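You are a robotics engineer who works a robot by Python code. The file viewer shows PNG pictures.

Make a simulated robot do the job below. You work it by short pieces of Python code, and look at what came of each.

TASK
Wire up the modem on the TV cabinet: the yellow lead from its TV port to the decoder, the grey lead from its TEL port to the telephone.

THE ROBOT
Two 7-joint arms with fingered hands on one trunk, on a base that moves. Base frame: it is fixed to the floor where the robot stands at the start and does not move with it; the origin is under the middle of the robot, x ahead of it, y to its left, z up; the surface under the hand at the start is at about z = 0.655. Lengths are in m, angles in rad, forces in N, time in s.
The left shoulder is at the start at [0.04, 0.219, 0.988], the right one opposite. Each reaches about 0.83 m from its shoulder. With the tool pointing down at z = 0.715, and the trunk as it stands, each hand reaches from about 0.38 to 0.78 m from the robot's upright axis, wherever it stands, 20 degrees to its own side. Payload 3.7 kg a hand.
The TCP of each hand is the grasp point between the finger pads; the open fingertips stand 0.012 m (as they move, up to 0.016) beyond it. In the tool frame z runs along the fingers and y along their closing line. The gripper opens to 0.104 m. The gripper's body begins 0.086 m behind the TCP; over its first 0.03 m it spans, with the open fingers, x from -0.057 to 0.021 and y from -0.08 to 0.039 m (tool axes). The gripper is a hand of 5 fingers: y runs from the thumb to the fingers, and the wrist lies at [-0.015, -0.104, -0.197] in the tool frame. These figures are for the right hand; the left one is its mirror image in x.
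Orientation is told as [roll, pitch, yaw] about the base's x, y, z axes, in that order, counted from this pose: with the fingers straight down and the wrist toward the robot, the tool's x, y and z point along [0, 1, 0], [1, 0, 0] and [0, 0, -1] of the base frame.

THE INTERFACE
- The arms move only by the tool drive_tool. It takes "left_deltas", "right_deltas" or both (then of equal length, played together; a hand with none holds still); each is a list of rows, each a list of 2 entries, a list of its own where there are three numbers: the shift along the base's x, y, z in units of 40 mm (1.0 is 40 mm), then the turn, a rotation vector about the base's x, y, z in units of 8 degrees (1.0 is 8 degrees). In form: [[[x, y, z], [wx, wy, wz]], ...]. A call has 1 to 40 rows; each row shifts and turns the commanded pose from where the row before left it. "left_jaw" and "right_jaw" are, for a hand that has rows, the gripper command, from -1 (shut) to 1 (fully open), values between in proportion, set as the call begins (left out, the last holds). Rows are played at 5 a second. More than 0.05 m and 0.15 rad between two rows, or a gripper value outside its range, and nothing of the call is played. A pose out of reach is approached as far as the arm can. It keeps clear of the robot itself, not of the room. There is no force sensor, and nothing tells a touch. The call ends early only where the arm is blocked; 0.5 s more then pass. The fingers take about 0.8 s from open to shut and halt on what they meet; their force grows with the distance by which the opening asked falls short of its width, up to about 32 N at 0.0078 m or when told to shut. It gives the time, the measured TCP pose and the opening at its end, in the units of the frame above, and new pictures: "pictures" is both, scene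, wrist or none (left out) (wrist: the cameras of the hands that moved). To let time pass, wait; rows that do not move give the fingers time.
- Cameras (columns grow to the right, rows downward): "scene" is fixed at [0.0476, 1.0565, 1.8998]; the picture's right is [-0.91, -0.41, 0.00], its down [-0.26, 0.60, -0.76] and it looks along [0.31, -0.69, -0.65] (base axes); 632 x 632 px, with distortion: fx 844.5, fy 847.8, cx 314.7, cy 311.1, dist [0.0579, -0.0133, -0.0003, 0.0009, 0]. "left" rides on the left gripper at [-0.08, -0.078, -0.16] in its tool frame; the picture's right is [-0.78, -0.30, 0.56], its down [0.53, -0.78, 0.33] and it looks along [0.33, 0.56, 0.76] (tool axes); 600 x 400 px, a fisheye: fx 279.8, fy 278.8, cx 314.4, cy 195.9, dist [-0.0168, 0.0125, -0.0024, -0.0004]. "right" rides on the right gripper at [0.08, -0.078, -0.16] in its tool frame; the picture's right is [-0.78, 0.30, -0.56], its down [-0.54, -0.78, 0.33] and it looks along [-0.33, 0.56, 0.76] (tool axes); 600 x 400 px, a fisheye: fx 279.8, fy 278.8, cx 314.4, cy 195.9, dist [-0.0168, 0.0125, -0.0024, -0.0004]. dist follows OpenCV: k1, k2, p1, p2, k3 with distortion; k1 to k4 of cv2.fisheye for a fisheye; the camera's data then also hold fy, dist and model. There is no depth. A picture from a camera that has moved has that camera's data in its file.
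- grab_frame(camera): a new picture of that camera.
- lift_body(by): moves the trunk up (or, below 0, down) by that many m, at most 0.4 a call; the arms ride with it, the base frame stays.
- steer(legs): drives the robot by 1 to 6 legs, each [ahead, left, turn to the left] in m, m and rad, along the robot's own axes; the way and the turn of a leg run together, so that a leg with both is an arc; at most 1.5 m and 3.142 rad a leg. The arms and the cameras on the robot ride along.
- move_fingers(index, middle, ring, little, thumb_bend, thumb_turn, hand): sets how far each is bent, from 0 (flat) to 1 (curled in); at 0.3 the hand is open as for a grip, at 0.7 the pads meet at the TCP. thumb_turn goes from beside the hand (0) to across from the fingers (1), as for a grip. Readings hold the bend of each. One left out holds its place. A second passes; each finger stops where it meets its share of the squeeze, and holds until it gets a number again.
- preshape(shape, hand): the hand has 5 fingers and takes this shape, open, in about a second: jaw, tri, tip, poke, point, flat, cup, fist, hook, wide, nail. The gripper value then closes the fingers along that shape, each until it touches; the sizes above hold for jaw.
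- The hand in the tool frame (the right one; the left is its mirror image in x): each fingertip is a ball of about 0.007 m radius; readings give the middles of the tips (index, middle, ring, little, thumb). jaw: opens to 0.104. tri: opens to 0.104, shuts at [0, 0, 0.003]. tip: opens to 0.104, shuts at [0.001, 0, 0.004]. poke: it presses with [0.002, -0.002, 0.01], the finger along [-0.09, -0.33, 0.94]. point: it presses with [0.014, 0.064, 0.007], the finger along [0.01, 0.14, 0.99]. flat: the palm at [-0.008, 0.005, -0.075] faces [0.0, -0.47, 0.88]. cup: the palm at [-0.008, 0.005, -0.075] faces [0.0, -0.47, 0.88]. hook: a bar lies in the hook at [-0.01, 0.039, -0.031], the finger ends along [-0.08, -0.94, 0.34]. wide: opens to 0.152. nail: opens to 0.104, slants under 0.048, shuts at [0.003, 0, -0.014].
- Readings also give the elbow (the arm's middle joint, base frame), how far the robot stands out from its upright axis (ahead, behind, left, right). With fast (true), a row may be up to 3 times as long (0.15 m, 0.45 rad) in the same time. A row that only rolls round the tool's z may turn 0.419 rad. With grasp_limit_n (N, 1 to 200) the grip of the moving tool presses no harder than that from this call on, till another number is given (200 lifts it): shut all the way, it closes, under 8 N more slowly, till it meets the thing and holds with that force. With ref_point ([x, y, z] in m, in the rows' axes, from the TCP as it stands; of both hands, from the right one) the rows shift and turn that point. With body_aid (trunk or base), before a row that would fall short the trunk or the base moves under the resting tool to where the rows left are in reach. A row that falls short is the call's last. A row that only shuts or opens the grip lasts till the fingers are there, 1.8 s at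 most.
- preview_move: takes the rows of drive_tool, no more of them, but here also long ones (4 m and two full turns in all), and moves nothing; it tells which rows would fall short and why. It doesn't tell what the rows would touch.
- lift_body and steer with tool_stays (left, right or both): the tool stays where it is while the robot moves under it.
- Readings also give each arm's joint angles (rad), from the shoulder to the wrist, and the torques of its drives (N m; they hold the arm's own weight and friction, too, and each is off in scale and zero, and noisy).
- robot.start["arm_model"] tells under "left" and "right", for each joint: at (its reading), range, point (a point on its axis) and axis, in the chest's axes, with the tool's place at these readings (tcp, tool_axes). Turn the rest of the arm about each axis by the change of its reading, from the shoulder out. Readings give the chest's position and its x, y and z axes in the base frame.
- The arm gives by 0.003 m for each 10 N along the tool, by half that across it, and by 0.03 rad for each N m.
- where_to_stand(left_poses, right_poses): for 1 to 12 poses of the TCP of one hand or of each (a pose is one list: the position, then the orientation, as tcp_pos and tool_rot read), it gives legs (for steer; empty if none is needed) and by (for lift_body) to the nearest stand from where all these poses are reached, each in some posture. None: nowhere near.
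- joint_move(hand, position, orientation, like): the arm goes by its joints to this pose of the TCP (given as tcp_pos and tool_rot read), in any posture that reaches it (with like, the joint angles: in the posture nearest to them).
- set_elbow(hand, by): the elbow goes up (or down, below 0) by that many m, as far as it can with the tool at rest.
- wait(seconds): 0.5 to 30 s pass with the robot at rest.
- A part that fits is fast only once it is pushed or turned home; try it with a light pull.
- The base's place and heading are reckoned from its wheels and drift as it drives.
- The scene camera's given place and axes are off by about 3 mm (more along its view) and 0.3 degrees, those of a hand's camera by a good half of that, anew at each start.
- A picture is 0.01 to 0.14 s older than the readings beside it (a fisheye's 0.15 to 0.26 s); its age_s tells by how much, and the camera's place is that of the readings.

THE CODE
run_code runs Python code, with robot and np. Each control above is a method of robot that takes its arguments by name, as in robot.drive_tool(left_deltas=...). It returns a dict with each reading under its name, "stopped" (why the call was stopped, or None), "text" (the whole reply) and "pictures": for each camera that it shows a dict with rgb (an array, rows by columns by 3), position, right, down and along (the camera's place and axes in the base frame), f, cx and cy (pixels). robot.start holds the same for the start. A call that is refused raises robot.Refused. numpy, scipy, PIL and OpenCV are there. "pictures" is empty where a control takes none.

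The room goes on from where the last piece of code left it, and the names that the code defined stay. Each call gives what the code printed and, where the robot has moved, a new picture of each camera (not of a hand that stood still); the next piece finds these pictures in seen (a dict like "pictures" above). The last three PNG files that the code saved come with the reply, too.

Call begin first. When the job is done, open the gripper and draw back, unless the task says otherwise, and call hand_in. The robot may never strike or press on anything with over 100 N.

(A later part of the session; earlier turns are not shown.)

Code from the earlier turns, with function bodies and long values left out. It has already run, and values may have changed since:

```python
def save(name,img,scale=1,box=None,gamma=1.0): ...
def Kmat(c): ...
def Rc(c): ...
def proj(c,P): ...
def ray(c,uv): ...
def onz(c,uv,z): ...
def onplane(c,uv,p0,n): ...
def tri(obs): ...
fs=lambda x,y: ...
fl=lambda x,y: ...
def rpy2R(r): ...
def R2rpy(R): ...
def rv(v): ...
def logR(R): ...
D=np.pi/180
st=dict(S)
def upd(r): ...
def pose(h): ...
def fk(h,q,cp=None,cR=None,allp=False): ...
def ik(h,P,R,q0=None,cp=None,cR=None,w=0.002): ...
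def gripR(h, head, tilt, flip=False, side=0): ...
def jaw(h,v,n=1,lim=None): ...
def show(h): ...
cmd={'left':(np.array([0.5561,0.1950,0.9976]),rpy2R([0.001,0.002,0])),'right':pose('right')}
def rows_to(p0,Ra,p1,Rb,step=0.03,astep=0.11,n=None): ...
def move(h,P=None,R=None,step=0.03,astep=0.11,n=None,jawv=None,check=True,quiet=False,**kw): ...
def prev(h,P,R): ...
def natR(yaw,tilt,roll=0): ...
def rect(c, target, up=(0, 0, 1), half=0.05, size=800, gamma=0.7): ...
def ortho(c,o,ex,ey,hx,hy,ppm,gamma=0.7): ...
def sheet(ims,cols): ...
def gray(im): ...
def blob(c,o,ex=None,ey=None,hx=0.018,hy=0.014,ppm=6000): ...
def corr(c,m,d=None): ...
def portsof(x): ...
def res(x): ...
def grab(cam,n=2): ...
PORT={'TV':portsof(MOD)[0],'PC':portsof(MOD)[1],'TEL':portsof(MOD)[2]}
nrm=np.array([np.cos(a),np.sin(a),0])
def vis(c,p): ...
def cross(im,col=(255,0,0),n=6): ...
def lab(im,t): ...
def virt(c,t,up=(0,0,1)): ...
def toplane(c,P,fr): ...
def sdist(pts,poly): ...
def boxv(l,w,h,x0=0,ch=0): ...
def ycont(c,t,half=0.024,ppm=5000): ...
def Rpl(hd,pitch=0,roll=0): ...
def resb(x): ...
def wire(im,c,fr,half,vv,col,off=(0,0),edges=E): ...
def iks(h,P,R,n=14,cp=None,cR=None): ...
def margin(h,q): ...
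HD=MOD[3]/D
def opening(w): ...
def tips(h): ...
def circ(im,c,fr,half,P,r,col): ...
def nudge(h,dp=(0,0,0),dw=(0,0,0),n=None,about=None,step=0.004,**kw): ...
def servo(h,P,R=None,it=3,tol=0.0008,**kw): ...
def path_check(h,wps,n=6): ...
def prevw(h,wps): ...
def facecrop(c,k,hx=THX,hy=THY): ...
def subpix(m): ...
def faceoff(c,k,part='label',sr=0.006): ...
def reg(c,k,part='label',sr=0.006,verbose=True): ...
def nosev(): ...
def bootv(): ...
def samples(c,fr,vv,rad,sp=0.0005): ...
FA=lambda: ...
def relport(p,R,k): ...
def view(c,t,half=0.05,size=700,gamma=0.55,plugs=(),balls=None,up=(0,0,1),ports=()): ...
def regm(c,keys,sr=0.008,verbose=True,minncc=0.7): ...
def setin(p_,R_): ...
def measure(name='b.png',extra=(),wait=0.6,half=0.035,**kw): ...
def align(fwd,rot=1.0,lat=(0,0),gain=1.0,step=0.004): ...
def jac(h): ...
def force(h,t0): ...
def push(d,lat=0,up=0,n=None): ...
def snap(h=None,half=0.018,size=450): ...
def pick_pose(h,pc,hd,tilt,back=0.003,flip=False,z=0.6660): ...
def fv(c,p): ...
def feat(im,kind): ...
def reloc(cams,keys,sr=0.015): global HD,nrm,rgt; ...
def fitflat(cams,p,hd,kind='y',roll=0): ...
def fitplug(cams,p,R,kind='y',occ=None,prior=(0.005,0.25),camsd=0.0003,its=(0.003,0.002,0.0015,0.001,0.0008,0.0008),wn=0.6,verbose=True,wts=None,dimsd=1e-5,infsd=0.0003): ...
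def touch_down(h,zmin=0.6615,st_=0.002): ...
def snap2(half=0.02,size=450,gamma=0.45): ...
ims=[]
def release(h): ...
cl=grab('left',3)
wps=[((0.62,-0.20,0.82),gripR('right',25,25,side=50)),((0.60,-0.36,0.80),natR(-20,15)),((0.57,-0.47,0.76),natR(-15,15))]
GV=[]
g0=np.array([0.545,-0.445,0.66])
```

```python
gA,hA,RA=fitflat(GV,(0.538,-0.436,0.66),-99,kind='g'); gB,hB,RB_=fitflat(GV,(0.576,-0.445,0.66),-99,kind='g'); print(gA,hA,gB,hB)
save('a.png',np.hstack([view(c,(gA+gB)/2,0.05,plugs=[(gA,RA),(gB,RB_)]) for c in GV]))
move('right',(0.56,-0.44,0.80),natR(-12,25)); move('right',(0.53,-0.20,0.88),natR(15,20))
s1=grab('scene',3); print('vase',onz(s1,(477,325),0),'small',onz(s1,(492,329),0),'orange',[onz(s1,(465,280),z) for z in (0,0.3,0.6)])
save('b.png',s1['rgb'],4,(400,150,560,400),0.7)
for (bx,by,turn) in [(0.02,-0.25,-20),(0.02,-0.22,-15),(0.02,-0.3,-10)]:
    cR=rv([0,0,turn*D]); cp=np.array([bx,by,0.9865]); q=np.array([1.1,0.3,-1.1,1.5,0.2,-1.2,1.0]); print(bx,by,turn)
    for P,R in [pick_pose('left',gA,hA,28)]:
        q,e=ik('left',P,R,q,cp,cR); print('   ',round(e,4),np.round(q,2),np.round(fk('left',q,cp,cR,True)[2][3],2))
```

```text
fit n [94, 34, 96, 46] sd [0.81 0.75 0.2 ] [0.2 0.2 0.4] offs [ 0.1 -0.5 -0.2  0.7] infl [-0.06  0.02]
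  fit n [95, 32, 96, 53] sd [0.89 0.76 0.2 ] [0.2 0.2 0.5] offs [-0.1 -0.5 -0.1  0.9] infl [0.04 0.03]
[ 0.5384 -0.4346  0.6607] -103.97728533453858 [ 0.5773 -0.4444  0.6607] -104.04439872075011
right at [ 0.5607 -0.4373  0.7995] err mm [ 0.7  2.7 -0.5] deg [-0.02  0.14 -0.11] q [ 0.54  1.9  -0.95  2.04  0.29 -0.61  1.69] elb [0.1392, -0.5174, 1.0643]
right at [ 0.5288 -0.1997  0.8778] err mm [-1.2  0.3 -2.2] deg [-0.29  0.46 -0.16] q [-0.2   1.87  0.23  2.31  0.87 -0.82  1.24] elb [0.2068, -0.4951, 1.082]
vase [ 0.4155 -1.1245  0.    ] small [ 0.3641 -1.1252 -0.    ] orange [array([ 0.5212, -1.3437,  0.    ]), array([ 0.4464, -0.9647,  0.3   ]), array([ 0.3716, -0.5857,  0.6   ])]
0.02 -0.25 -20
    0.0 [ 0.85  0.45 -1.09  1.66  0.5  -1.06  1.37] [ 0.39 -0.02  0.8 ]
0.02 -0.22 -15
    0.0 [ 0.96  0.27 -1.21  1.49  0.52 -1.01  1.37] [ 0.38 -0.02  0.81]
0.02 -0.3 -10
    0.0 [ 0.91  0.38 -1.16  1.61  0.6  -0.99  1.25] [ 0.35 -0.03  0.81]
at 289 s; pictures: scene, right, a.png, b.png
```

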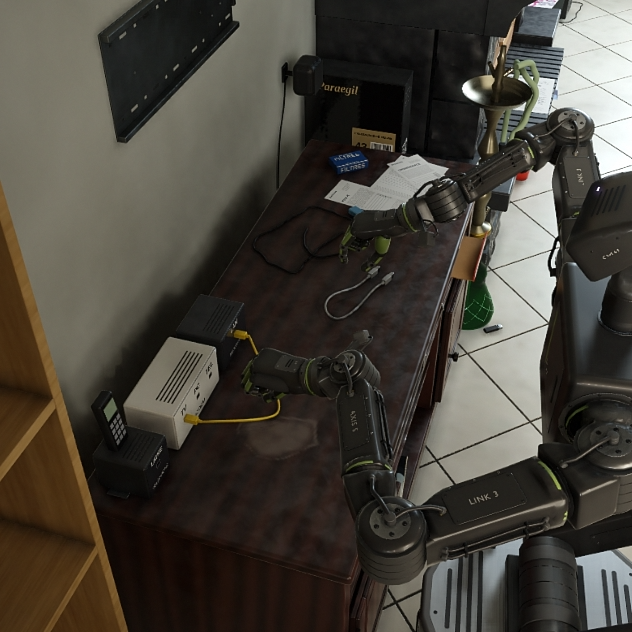

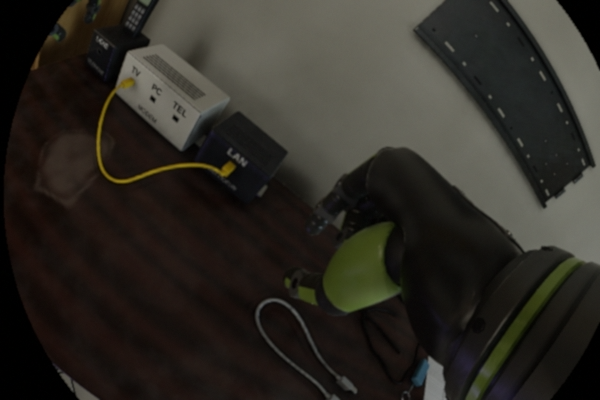

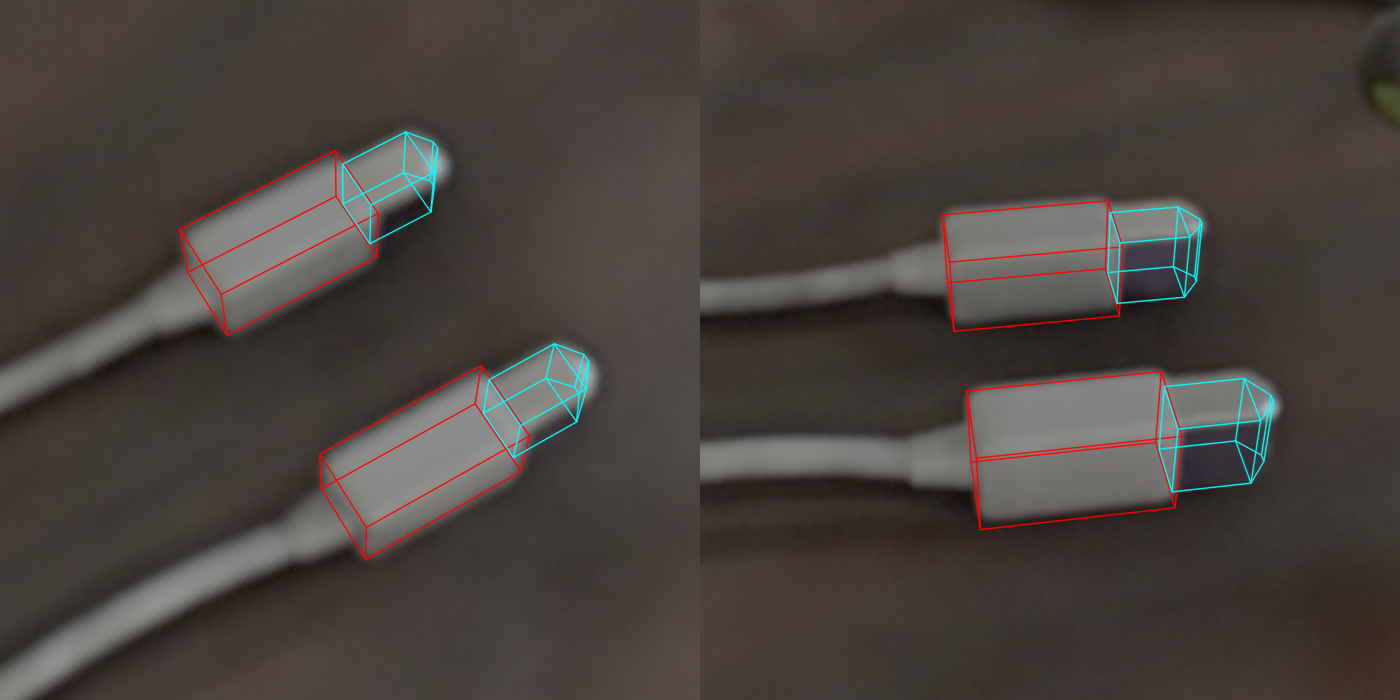

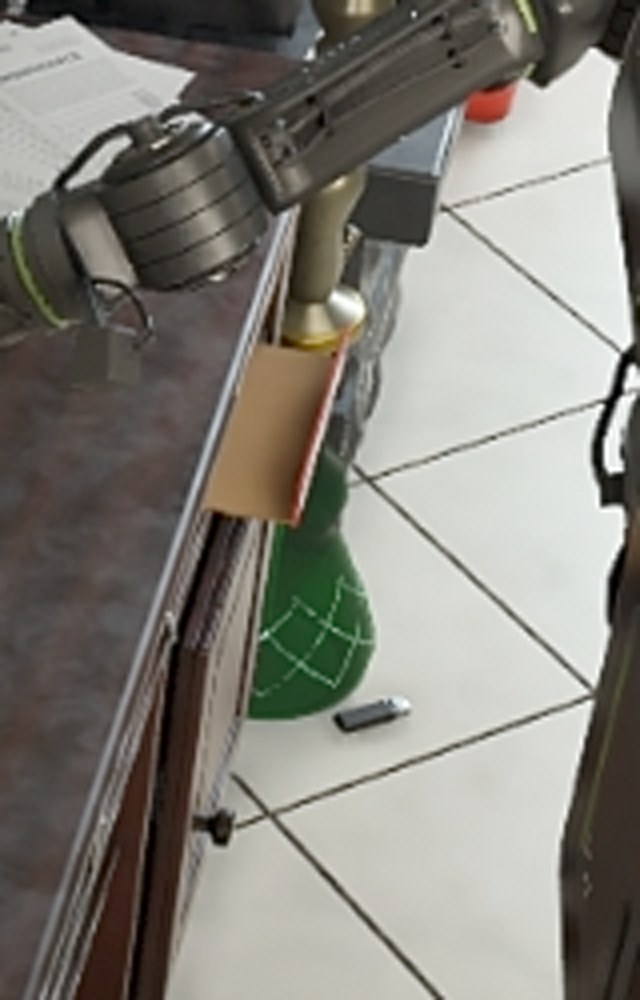

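```python
def goto(x,y,th,**kw):
    x0,y0,t0=st['robot x, y, heading']; d=rv([0,0,-t0])@np.array([x-x0,y-y0,0]); legs=[]
    if np.linalg.norm(d)>0.005: legs.append([float(d[0]),float(d[1]),0.0])
    if abs(th*D-t0)>0.01: legs.append([0.0,0.0,float(th*D-t0)])
    r=upd(robot.steer(legs=legs,**kw)); upd(robot.wait(seconds=0.8))
    for h in cmd: cmd[h]=pose(h)
    print('base',st['robot x, y, heading'],st['stands out'],'L',st['left_tcp_pos'],st['left_elbow'],'R',st['right_tcp_pos'],st['right_elbow'])
upd(robot.set_elbow(hand='right',by=-0.2)); print(st['right_elbow'],st['right_joint angles'],pose('right')[0])
goto(0.02,-0.22,-15)
cl=grab('left',3)
save('a.png',view(cl,(gA+gB)/2,0.05,plugs=[(gA,RA),(gB,RB_)]))
```

```text
[0.2179, -0.5057, 1.0036] [-0.963, 1.67, 1.131, 2.311, 0.923, -1.026, 1.028] [ 0.5305 -0.1996  0.8791]
base [0.0243, -0.2212, -0.26] [0.613, 0.43, 0.427, 0.602] L [0.5934, -0.3506, 0.8418] [0.4279, 0.0477, 0.9494] R [0.3894, -0.6476, 0.879] [-0.0305, -0.76, 1.0028]
at 295 s; pictures: scene, right, left, a.png
```

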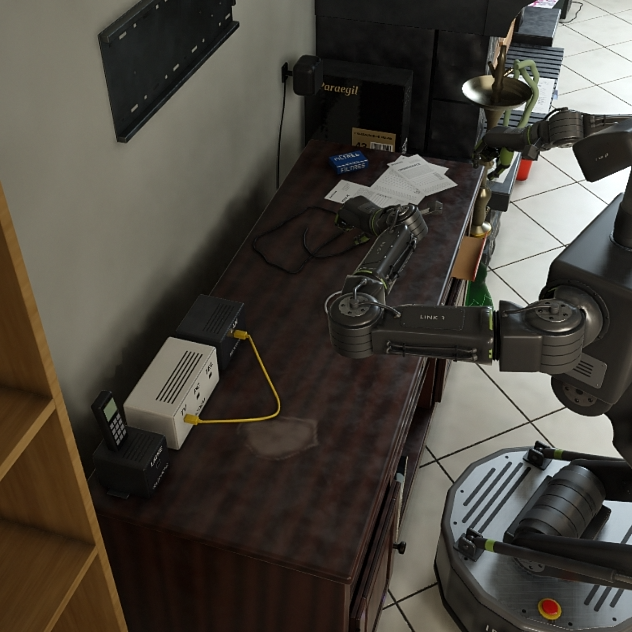

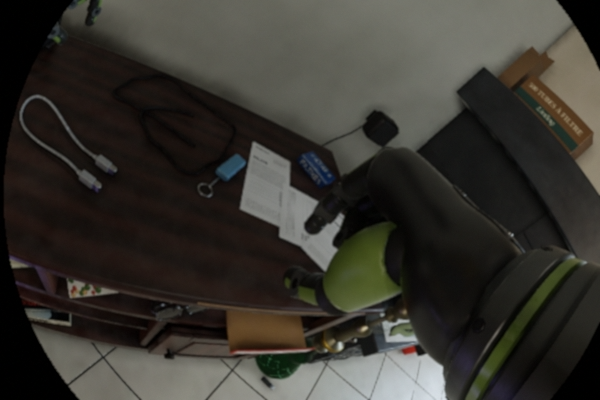

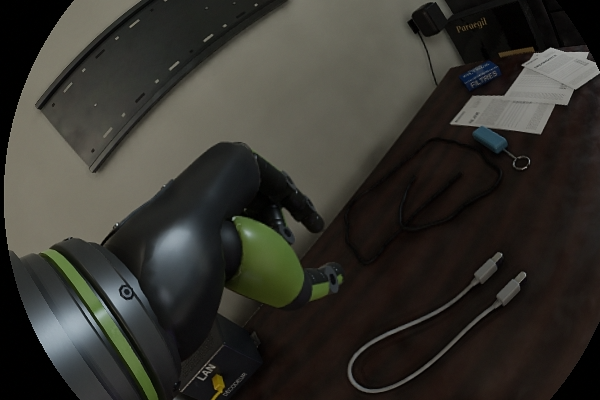

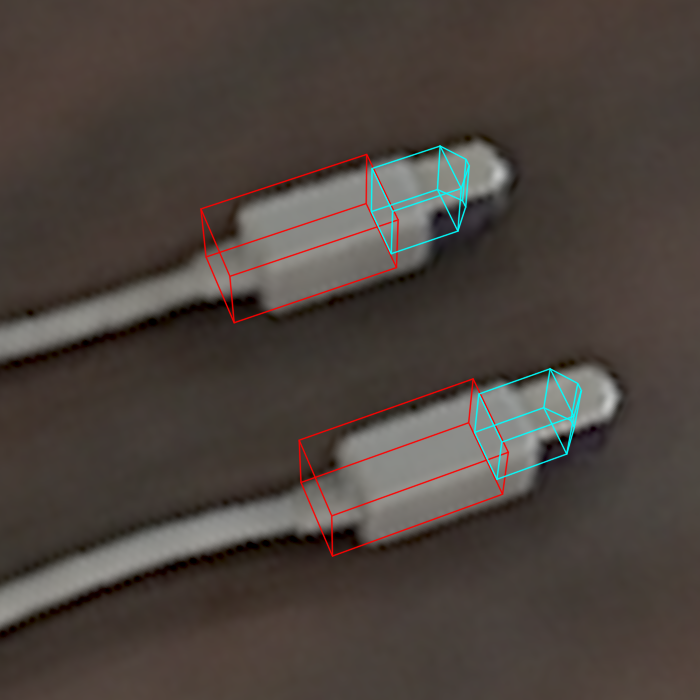

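```python
uA=np.array([np.cos(hA*D),np.sin(hA*D),0])
gA,hA,RA=fitflat([cl],gA+uA*0.005,hA,kind='g'); print(gA,hA)
Pg,Rg=pick_pose('left',gA,hA,28,back=0.003)
prevw('left',[(Pg+[0,0,0.06],Rg),(Pg,Rg)])
move('left',Pg+[0,0,0.07],Rg,jawv=opening(0.028)); move('left',Pg+[0,0,0.02],Rg,step=0.012)
upd(robot.wait(seconds=0.6)); cl=grab('left',3)
gA,hA,RA=fitflat([cl],gA,hA,kind='g'); print(gA,hA); show('left')
save('a.png',view(cl,gA,0.04,plugs=[(gA,RA)],balls=tips('left')[[0,4]]))
```

```text
fit n [94, 39] sd [1.07 1.06 0.2 ] [0.2 0.2 0.5] offs [0. 0.] infl [-0.23]
[ 0.536  -0.4387  0.6607] -104.30838958496825
7 every row is in reach
left fingertips at the last pose, as now bent (base frame): [[0.556, -0.441, 0.661], [0.541, -0.404, 0.702], [0.542, -0.386, 0.702], [0.545, -0.373, 0.703], [0.517, -0.43, 0.662]]
left at [ 0.537  -0.434   0.7347] err mm [-0.1  0.2 -1.3] deg [ 0.3  -0.14  0.33] q [ 1.22  0.33 -1.38  1.61  0.69 -1.07  1.54] elb [0.4205, -0.017, 0.8876]
left at [ 0.5376 -0.4324  0.6844] err mm [ 0.5  1.8 -1.6] deg [0.16 0.02 0.1 ] q [ 1.14  0.32 -1.42  1.56  0.61 -0.97  1.56] elb [0.411, -0.0148, 0.8619]
  fit n [92, 39] sd [1.07 1.02 0.2 ] [0.2 0.2 0.5] offs [-0.  0.] infl [-0.16]
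[ 0.5372 -0.4399  0.6607] -104.57647780574314
left tip w 0.0241 bend [0.59, 0.93, 0.95, 0.96, 0.61, 1.0] 
   tips [[-0.0009, 0.0202, 0.004], [0.009, -0.0033, -0.0474], [0.025, -0.0072, -0.0555], [0.0357, -0.0079, -0.0621], [-0.0001, -0.022, 0.0037]]
at 299 s; pictures: scene, left, a.png
```

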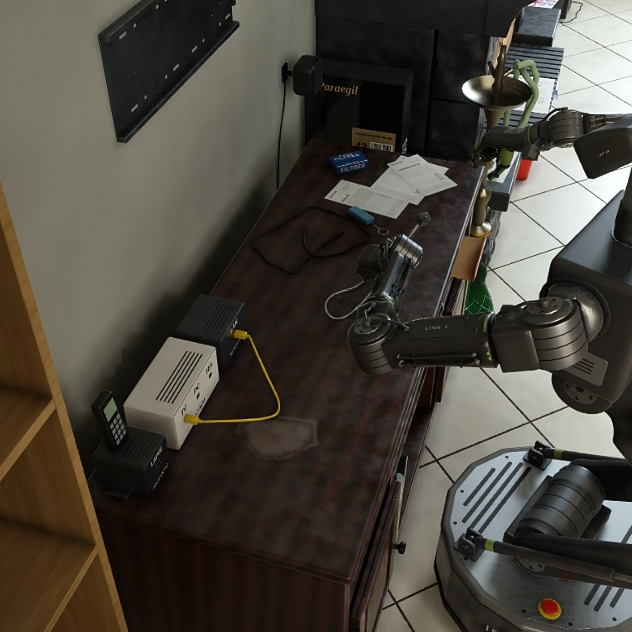

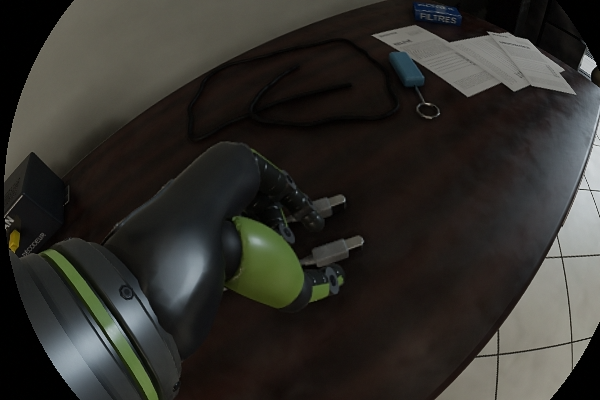

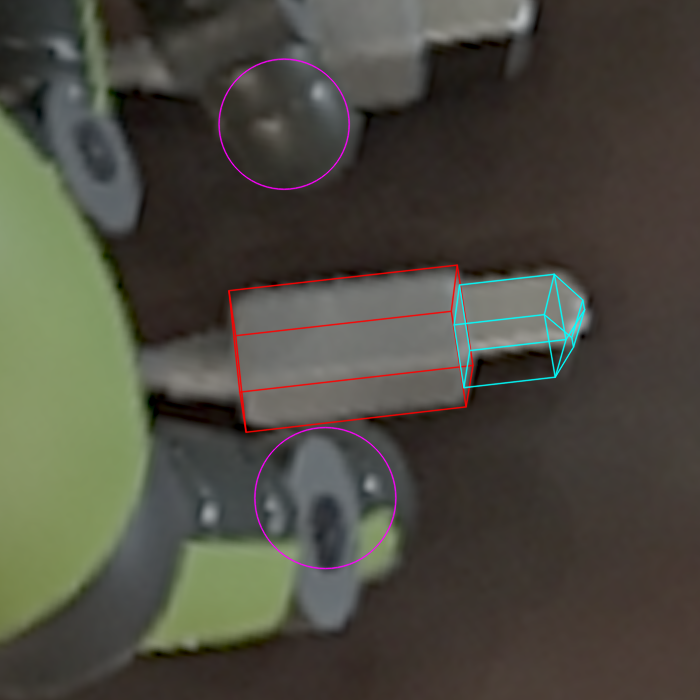

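```python
Pg,Rg=pick_pose('left',gA,hA,28,back=0.003)
move('left',Pg+[0,0,0.006],Rg,step=0.005); servo('left',Pg+[0,0,0.005],Rg,it=1); touch_down('left'); nudge('left',(0,0,0.0015))
c0=grab('left',3)
jaw('left',-1,7,lim=28); upd(robot.wait(seconds=0.5)); show('left'); pk=pose('left')
nudge('left',(0,0,0.03),step=0.005); upd(robot.wait(seconds=0.6)); cl=grab('left',3); show('left')
pc=gA+pose('left')[0]-pk[0]
p_,R_=fitplug([cl],pc,RA,kind='g',occ=[(tips('left')[4],0.0095)],prior=(np.array([0.004,0.004,0.001]),np.array([0.05,0.05,0.2])))
print(p_-pc,logR(R_@RA.T)/D)
G={'h':'left','k':'TEL','kind':'g','keys':{'left':['TEL','PC','TV:label'],'right':['TEL:label','PC','LAN:label']}}; setin(p_,R_)
save('a.png',np.hstack([view(c0,gA,0.035,plugs=[(gA,RA)]),view(cl,pc,0.035,plugs=[(p_,R_)],balls=tips('left')[[0,4]])]))
```

```text
left at [ 0.5385 -0.4353  0.6707] err mm [ 0.1  0.1 -1.3] deg [0.16 0.02 0.48] q [ 1.12  0.31 -1.43  1.52  0.59 -0.95  1.55] elb [0.4091, -0.0158, 0.853]
servo left [ 0.5383 -0.4354  0.671 ] err [-0.1  0.   0. ] cmd-off [-0.1 -0.1  1.3]
  cmd 0.6703 z 0.6690 F [-0.8  0.4  0. ]
  cmd 0.6683 z 0.6675 F [-0.6  0.1 -1. ]
  cmd 0.6663 z 0.6680 F [-1.8  1.6 -2.3]
  cmd 0.6643 z 0.6678 F [ 0.8 -2.2 -7.2]
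left tip w 0.0028 bend [0.68, 1.0, 1.0, 1.0, 0.67, 1.0] 
   tips [[-0.0015, 0.008, 0.0042], [0.0079, -0.0015, -0.0591], [0.025, -0.0059, -0.0655], [0.0373, -0.0053, -0.0703], [-0.0021, -0.0129, 0.003]]
left tip w 0.0039 bend [0.67, 1.0, 1.0, 1.0, 0.67, 1.0] 
   tips [[-0.0017, 0.0092, 0.0056], [0.0075, -0.0022, -0.059], [0.0244, -0.0037, -0.0664], [0.0374, -0.0044, -0.0711], [-0.0011, -0.0131, 0.0027]]
  fit n [56, 42] sd [0.49 0.44 0.96] [2.3 2.4 1.2] offs [ 0. -0.] infl [-0.03]
[-0.0037  0.0001  0.0001] [-0.5276 -0.952  -3.4047]
at 309 s; pictures: scene, left, a.png
```

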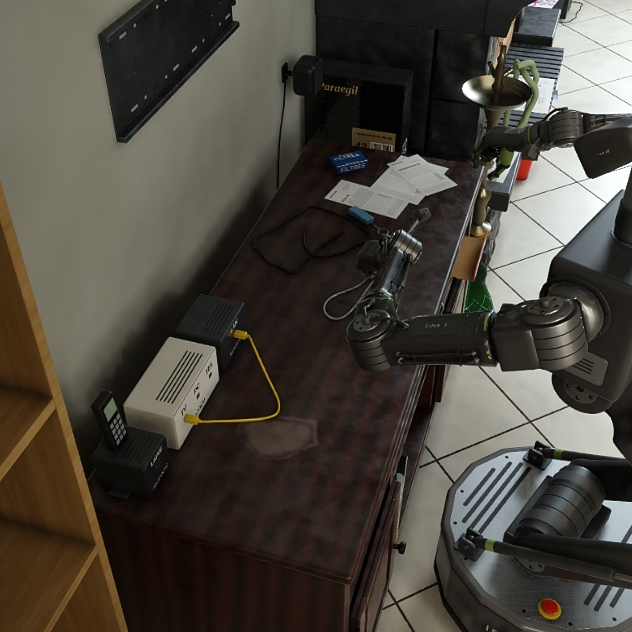

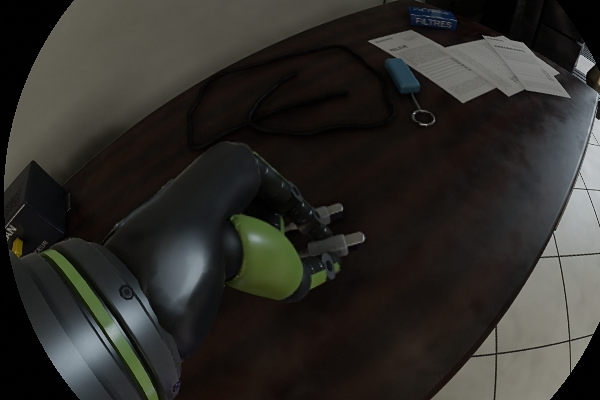

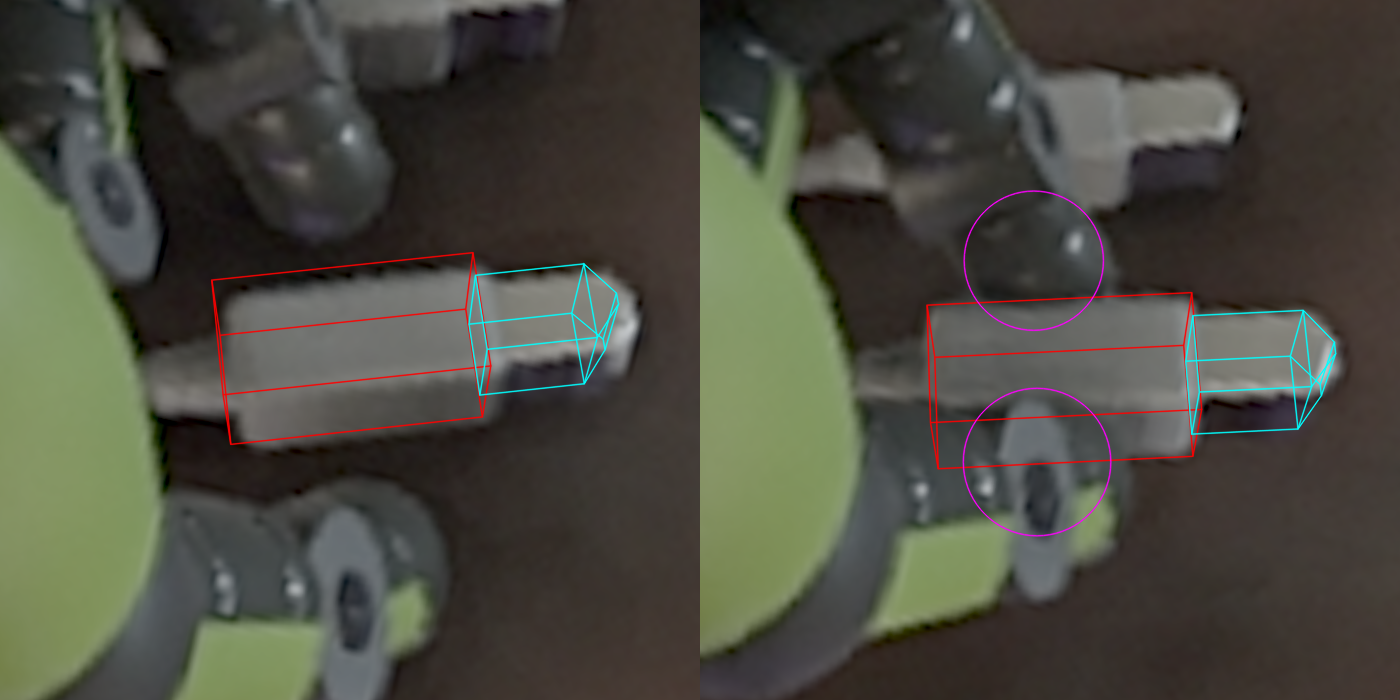

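```python
wps=[((0.53,-0.38,0.80),gripR('left',-100,28)),((0.56,-0.20,0.84),gripR('left',-65,28))]
path_check('left',wps,2); prevw('left',wps)
for P,R in wps: move('left',P,R,step=0.015,astep=0.07)
```

```text
0.0 [ 1.14  0.39 -1.26  1.71  0.67 -1.15  1.5 ] [0.41 0.01 0.87] [ 0.46 -0.28  0.91]
0.0 [ 1.31  0.49 -1.33  1.83  0.79 -1.21  1.61] [0.42 0.03 0.92] [ 0.45 -0.26  0.97]
0.0 [ 1.41  0.69 -1.39  2.03  0.77 -1.37  1.91] [0.41 0.09 0.95] [ 0.43 -0.2   0.99]
0.0 [ 1.55  0.87 -1.48  2.14  0.82 -1.5   2.13] [0.39 0.14 0.99] [ 0.42 -0.15  1.01]
8 every row is in reach
left fingertips at the last pose, as now bent (base frame): [[0.57, -0.199, 0.836], [0.544, -0.169, 0.887], [0.534, -0.153, 0.886], [0.528, -0.142, 0.884], [0.55, -0.207, 0.837]]
left at [ 0.5297 -0.3809  0.7996] err mm [-0.3 -0.9 -0.4] deg [ 0.07 -0.19 -0.03] q [ 1.3   0.48 -1.3   1.84  0.78 -1.23  1.6 ] elb [0.4242, 0.0302, 0.9148]
left at [ 0.5604 -0.2     0.8404] err mm [0.4 0.  0.4] deg [ 0.11 -0.14  0.27] q [ 1.31  0.83 -1.2   2.14  0.74 -1.64  2.01] elb [0.3906, 0.1357, 0.9378]
at 314 s; pictures: scene, left
```

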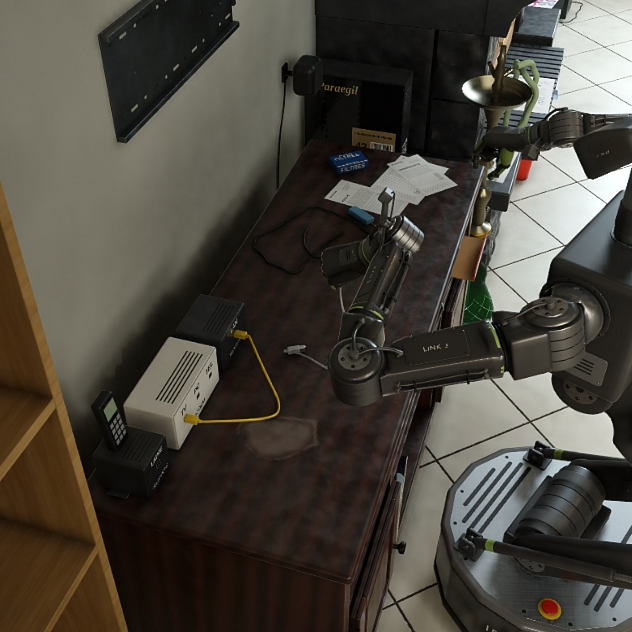

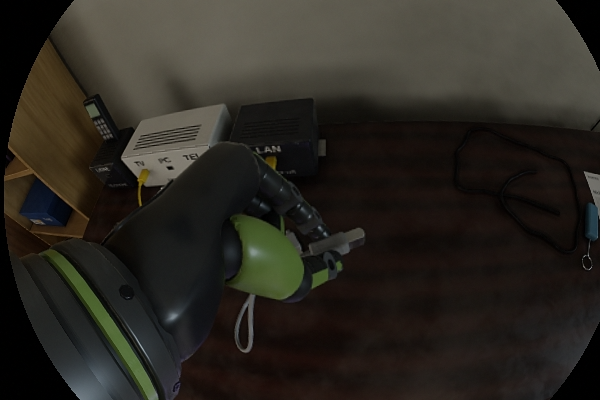

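```python
upd(robot.wait(seconds=1.5)); s1=grab('scene',3); cl=grab('left',3); cr=grab('right',3)
save('a.png',s1['rgb'],4,(220,220,440,430),0.6); save('b.png',cl['rgb'],4,(180,140,400,380),0.55); save('c.png',cr['rgb'],3,(0,0,300,250),0.6)
print(tri([(s1,(296,350)),(cl,(292,243))]))
```

```text
(array([ 0.6271, -0.1345,  0.6597]), [array([-2.9, -1.8]), array([-0.2,  5.1])])
at 316 s; pictures: scene, a.png, b.png, c.png
```

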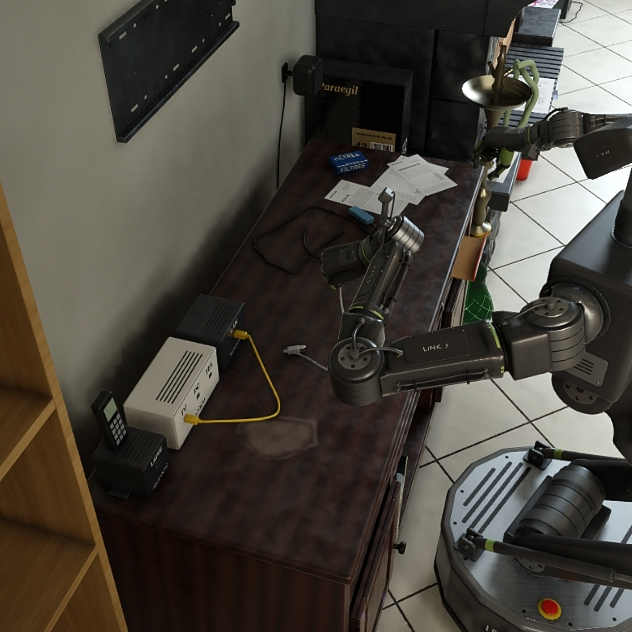

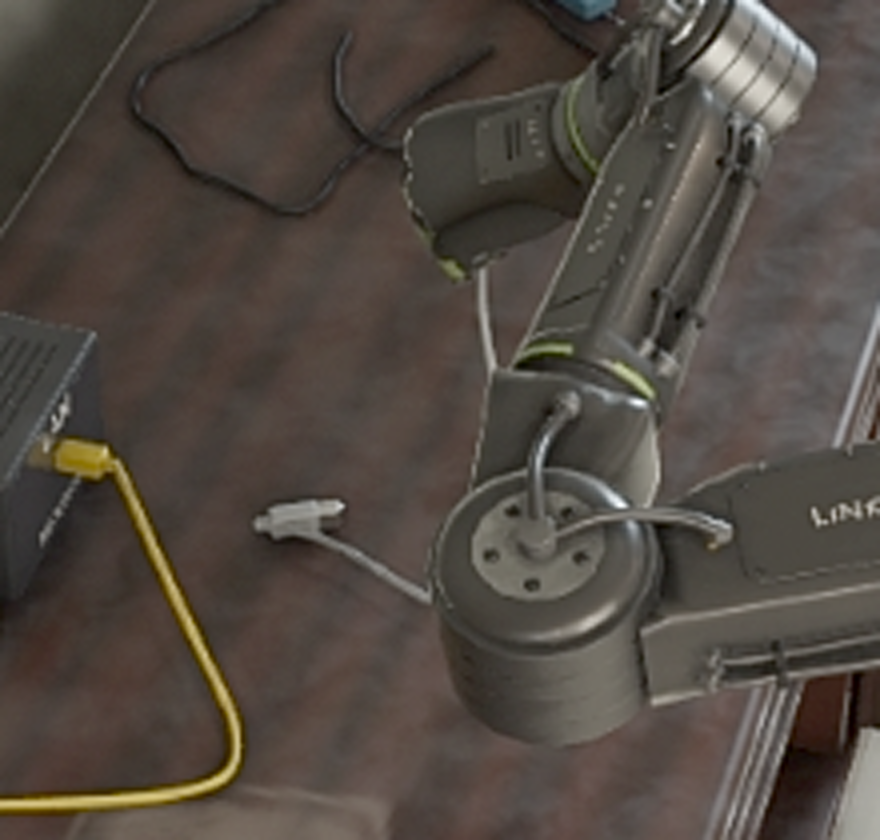

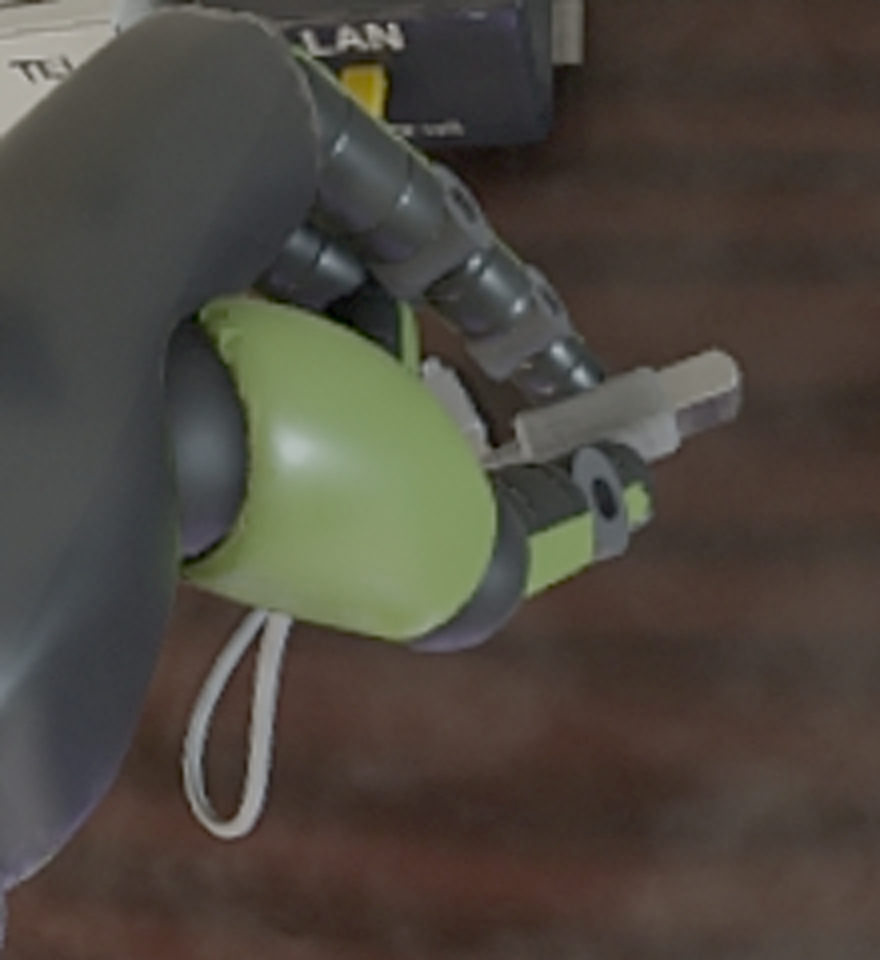

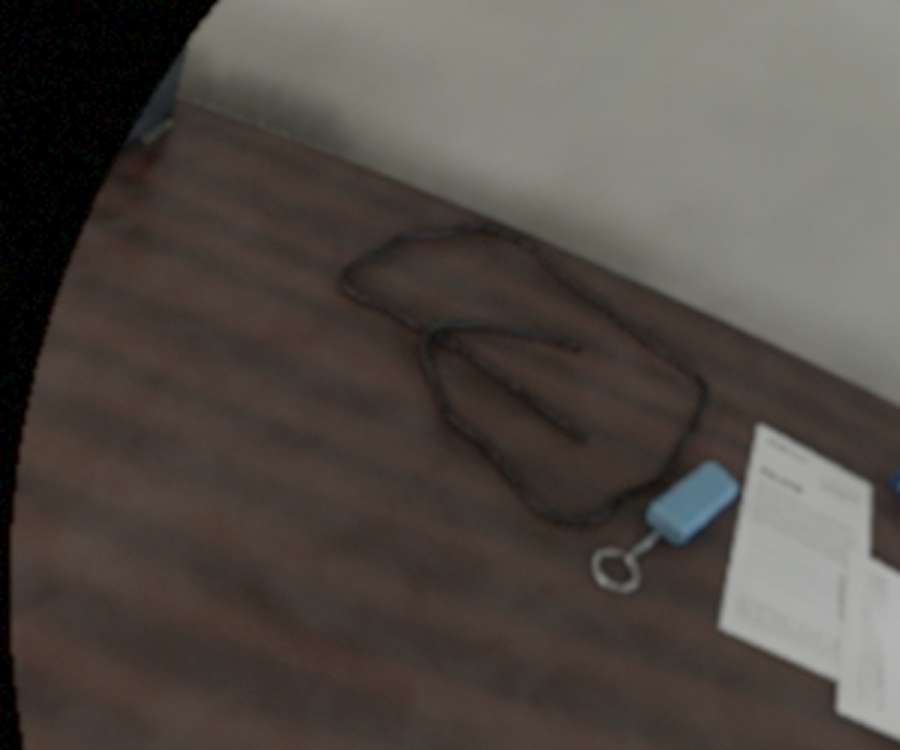

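```python
move('left',(0.57,-0.12,0.79),gripR('left',-55,28),step=0.012,astep=0.06)
goto(0.012,-0.05,-3,tool_stays='left')
print(st['left_joint angles'])
s1=grab('scene',3); save('a.png',s1['rgb'],4,(200,240,440,460),0.6)
```

```text
left at [ 0.5703 -0.1211  0.7894] err mm [ 0.3 -1.1 -0.6] deg [ 0.02 -0.06 -0.16] q [ 1.18  1.03 -1.23  2.2   0.63 -1.56  2.11] elb [0.3492, 0.1856, 0.9277]
base [0.0121, -0.0516, -0.053] [0.586, 0.428, 0.322, 0.603] L [0.5724, -0.1189, 0.7896] [0.3743, 0.1946, 0.9126] R [0.4574, -0.3898, 0.8787] [0.0696, -0.588, 1.0076]
[1.318, 0.202, -1.367, 1.655, 0.543, -1.651, 2.136]
at 325 s; pictures: scene, right, left, a.png
```

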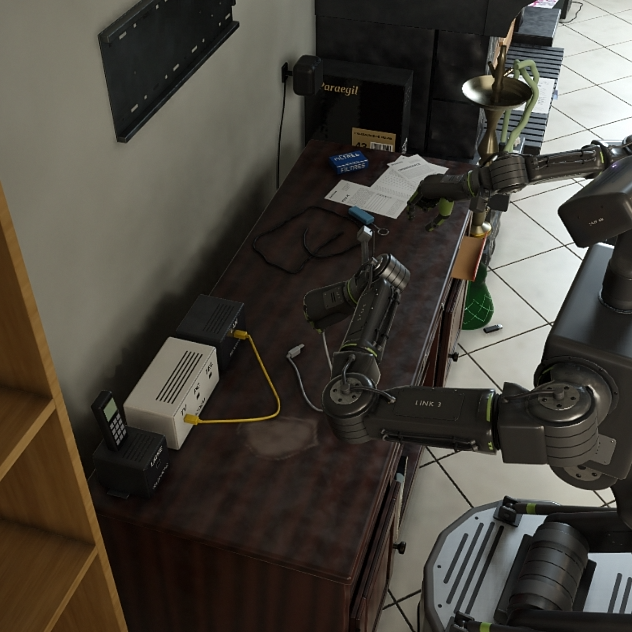

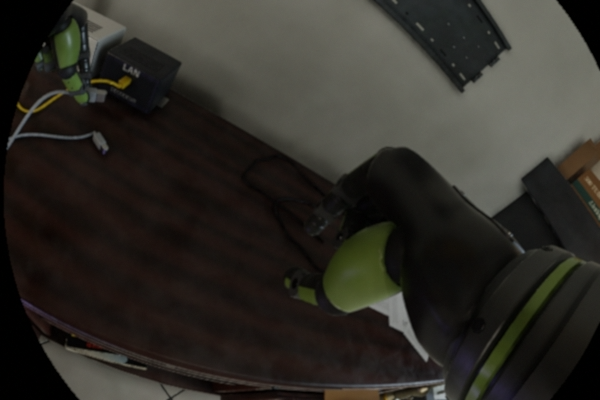

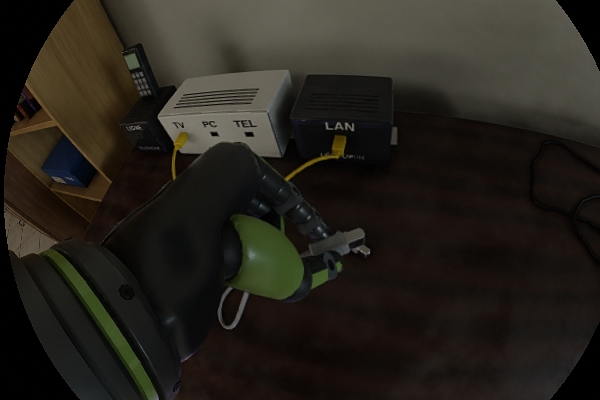

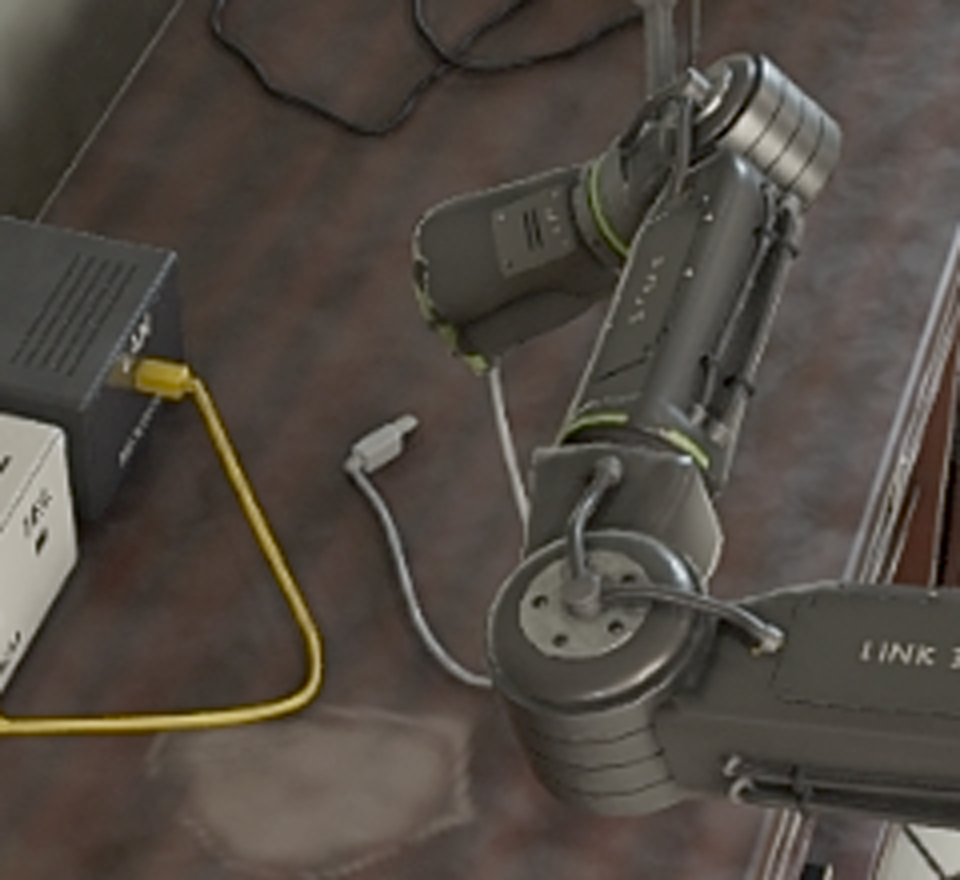

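```python
R_=natR(5,20); r=upd(robot.joint_move(hand='right',position=[0.48,-0.41,0.92],orientation=[float(v) for v in R2rpy(R_)],like=[0.9,0.9,-0.7,1.95,0.8,-1.3,0.6]))
upd(robot.wait(seconds=0.5)); cmd['right']=pose('right'); print(st['right_joint angles'],st['right_elbow'],st['right_tcp_pos'])
Ppre=PORT['TEL']-nrm*0.085+[0,0,0.045]
wps=[((0.60,-0.02,0.775),gripR('left',-25,28,side=-35)),(Ppre,gripR('left',HD,28,side=-90))]
path_check('left',wps,2); prevw('left',wps)
move('left',*wps[0],step=0.012,astep=0.06)
s1=grab('scene',3); save('a.png',s1['rgb'],4,(160,260,400,480),0.6)
```

```text
[-0.761, 1.7, 1.098, 2.101, 1.283, -0.953, 0.642] [0.071, -0.5836, 0.9973] [0.4806, -0.41, 0.92]
0.0 [ 1.52  0.36 -1.48  1.62  0.97 -1.51  2.42] [0.37 0.24 0.95] [ 0.47 -0.03  0.97]
0.0 [ 1.49  0.5  -1.41  1.56  1.19 -1.44  2.53] [0.36 0.28 0.94] [0.51 0.03 0.97]
0.0 [ 0.98  0.53 -0.76  1.55  1.07 -1.39  2.54] [0.31 0.3  0.82] [0.53 0.13 0.92]
0.0 [ 0.64  0.33 -0.21  1.5   1.02 -1.33  2.5 ] [0.27 0.25 0.73] [0.53 0.2  0.85]
14 every row is in reach
left fingertips at the last pose, as now bent (base frame): [[0.651, 0.041, 0.742], [0.608, 0.088, 0.752], [0.59, 0.084, 0.754], [0.577, 0.081, 0.755], [0.652, 0.043, 0.763]]
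left at [ 0.5988 -0.0181  0.7734] err mm [-1.2  1.9 -1.6] deg [-0.03 -0.05  0.07] q [ 1.2   0.42 -1.02  1.58  0.92 -1.66  2.4 ] elb [0.3484, 0.2642, 0.8738]
at 333 s; pictures: scene, right, left, a.png
```

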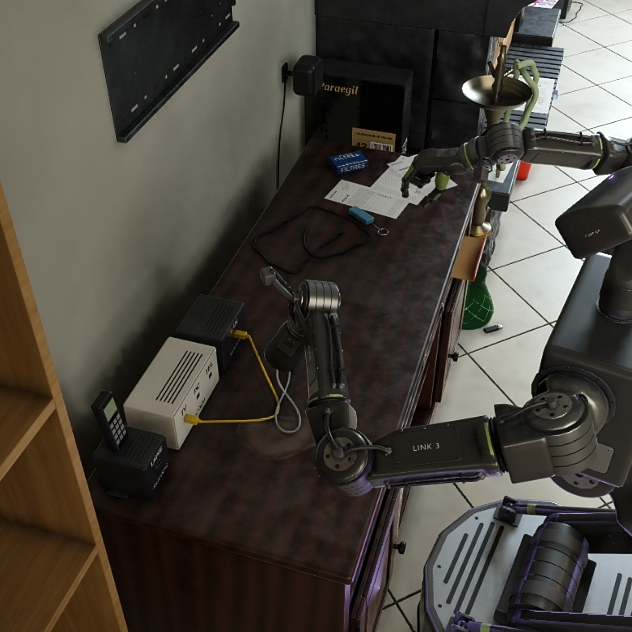

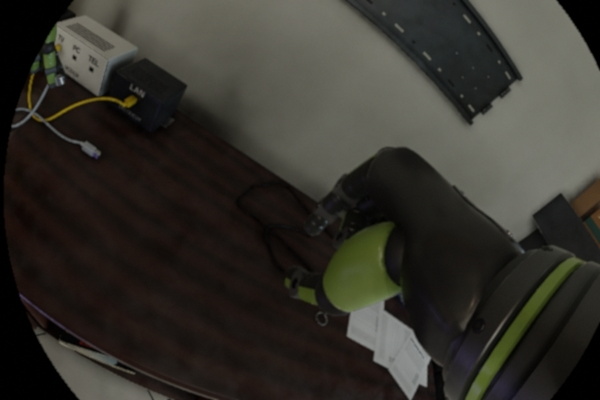

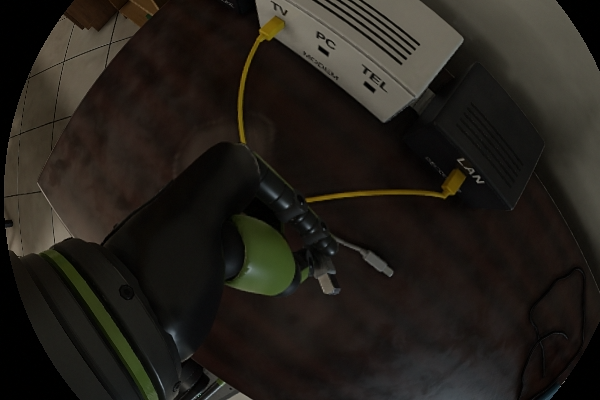

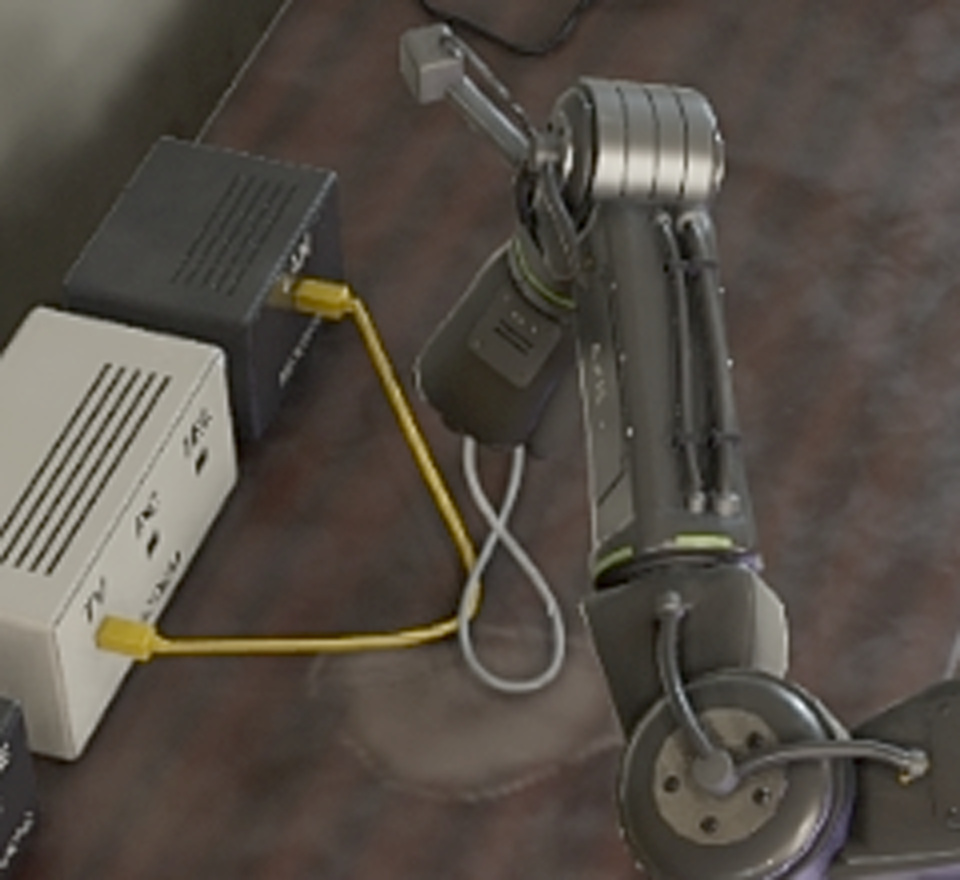

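```python
show('left'); cl=grab('left',3); cr=grab('right',3)
save('a.png',np.hstack([view(cl,pose('left')[0],0.04,balls=tips('left')[[0,4]]),view(cr,pose('left')[0]-[0,0,0.04],0.1)]))
save('b.png',cl['rgb'],4,(220,160,420,340),0.55)
```

```text
left tip w 0.0 bend [0.72, 1.0, 1.0, 1.0, 0.7, 1.0] 
   tips [[-0.0046, -0.0025, 0.0012], [0.0075, -0.0022, -0.059], [0.0244, -0.0037, -0.0664], [0.0374, -0.0044, -0.0711], [0.0133, -0.0036, 0.0]]
at 334 s; pictures: a.png, b.png
```

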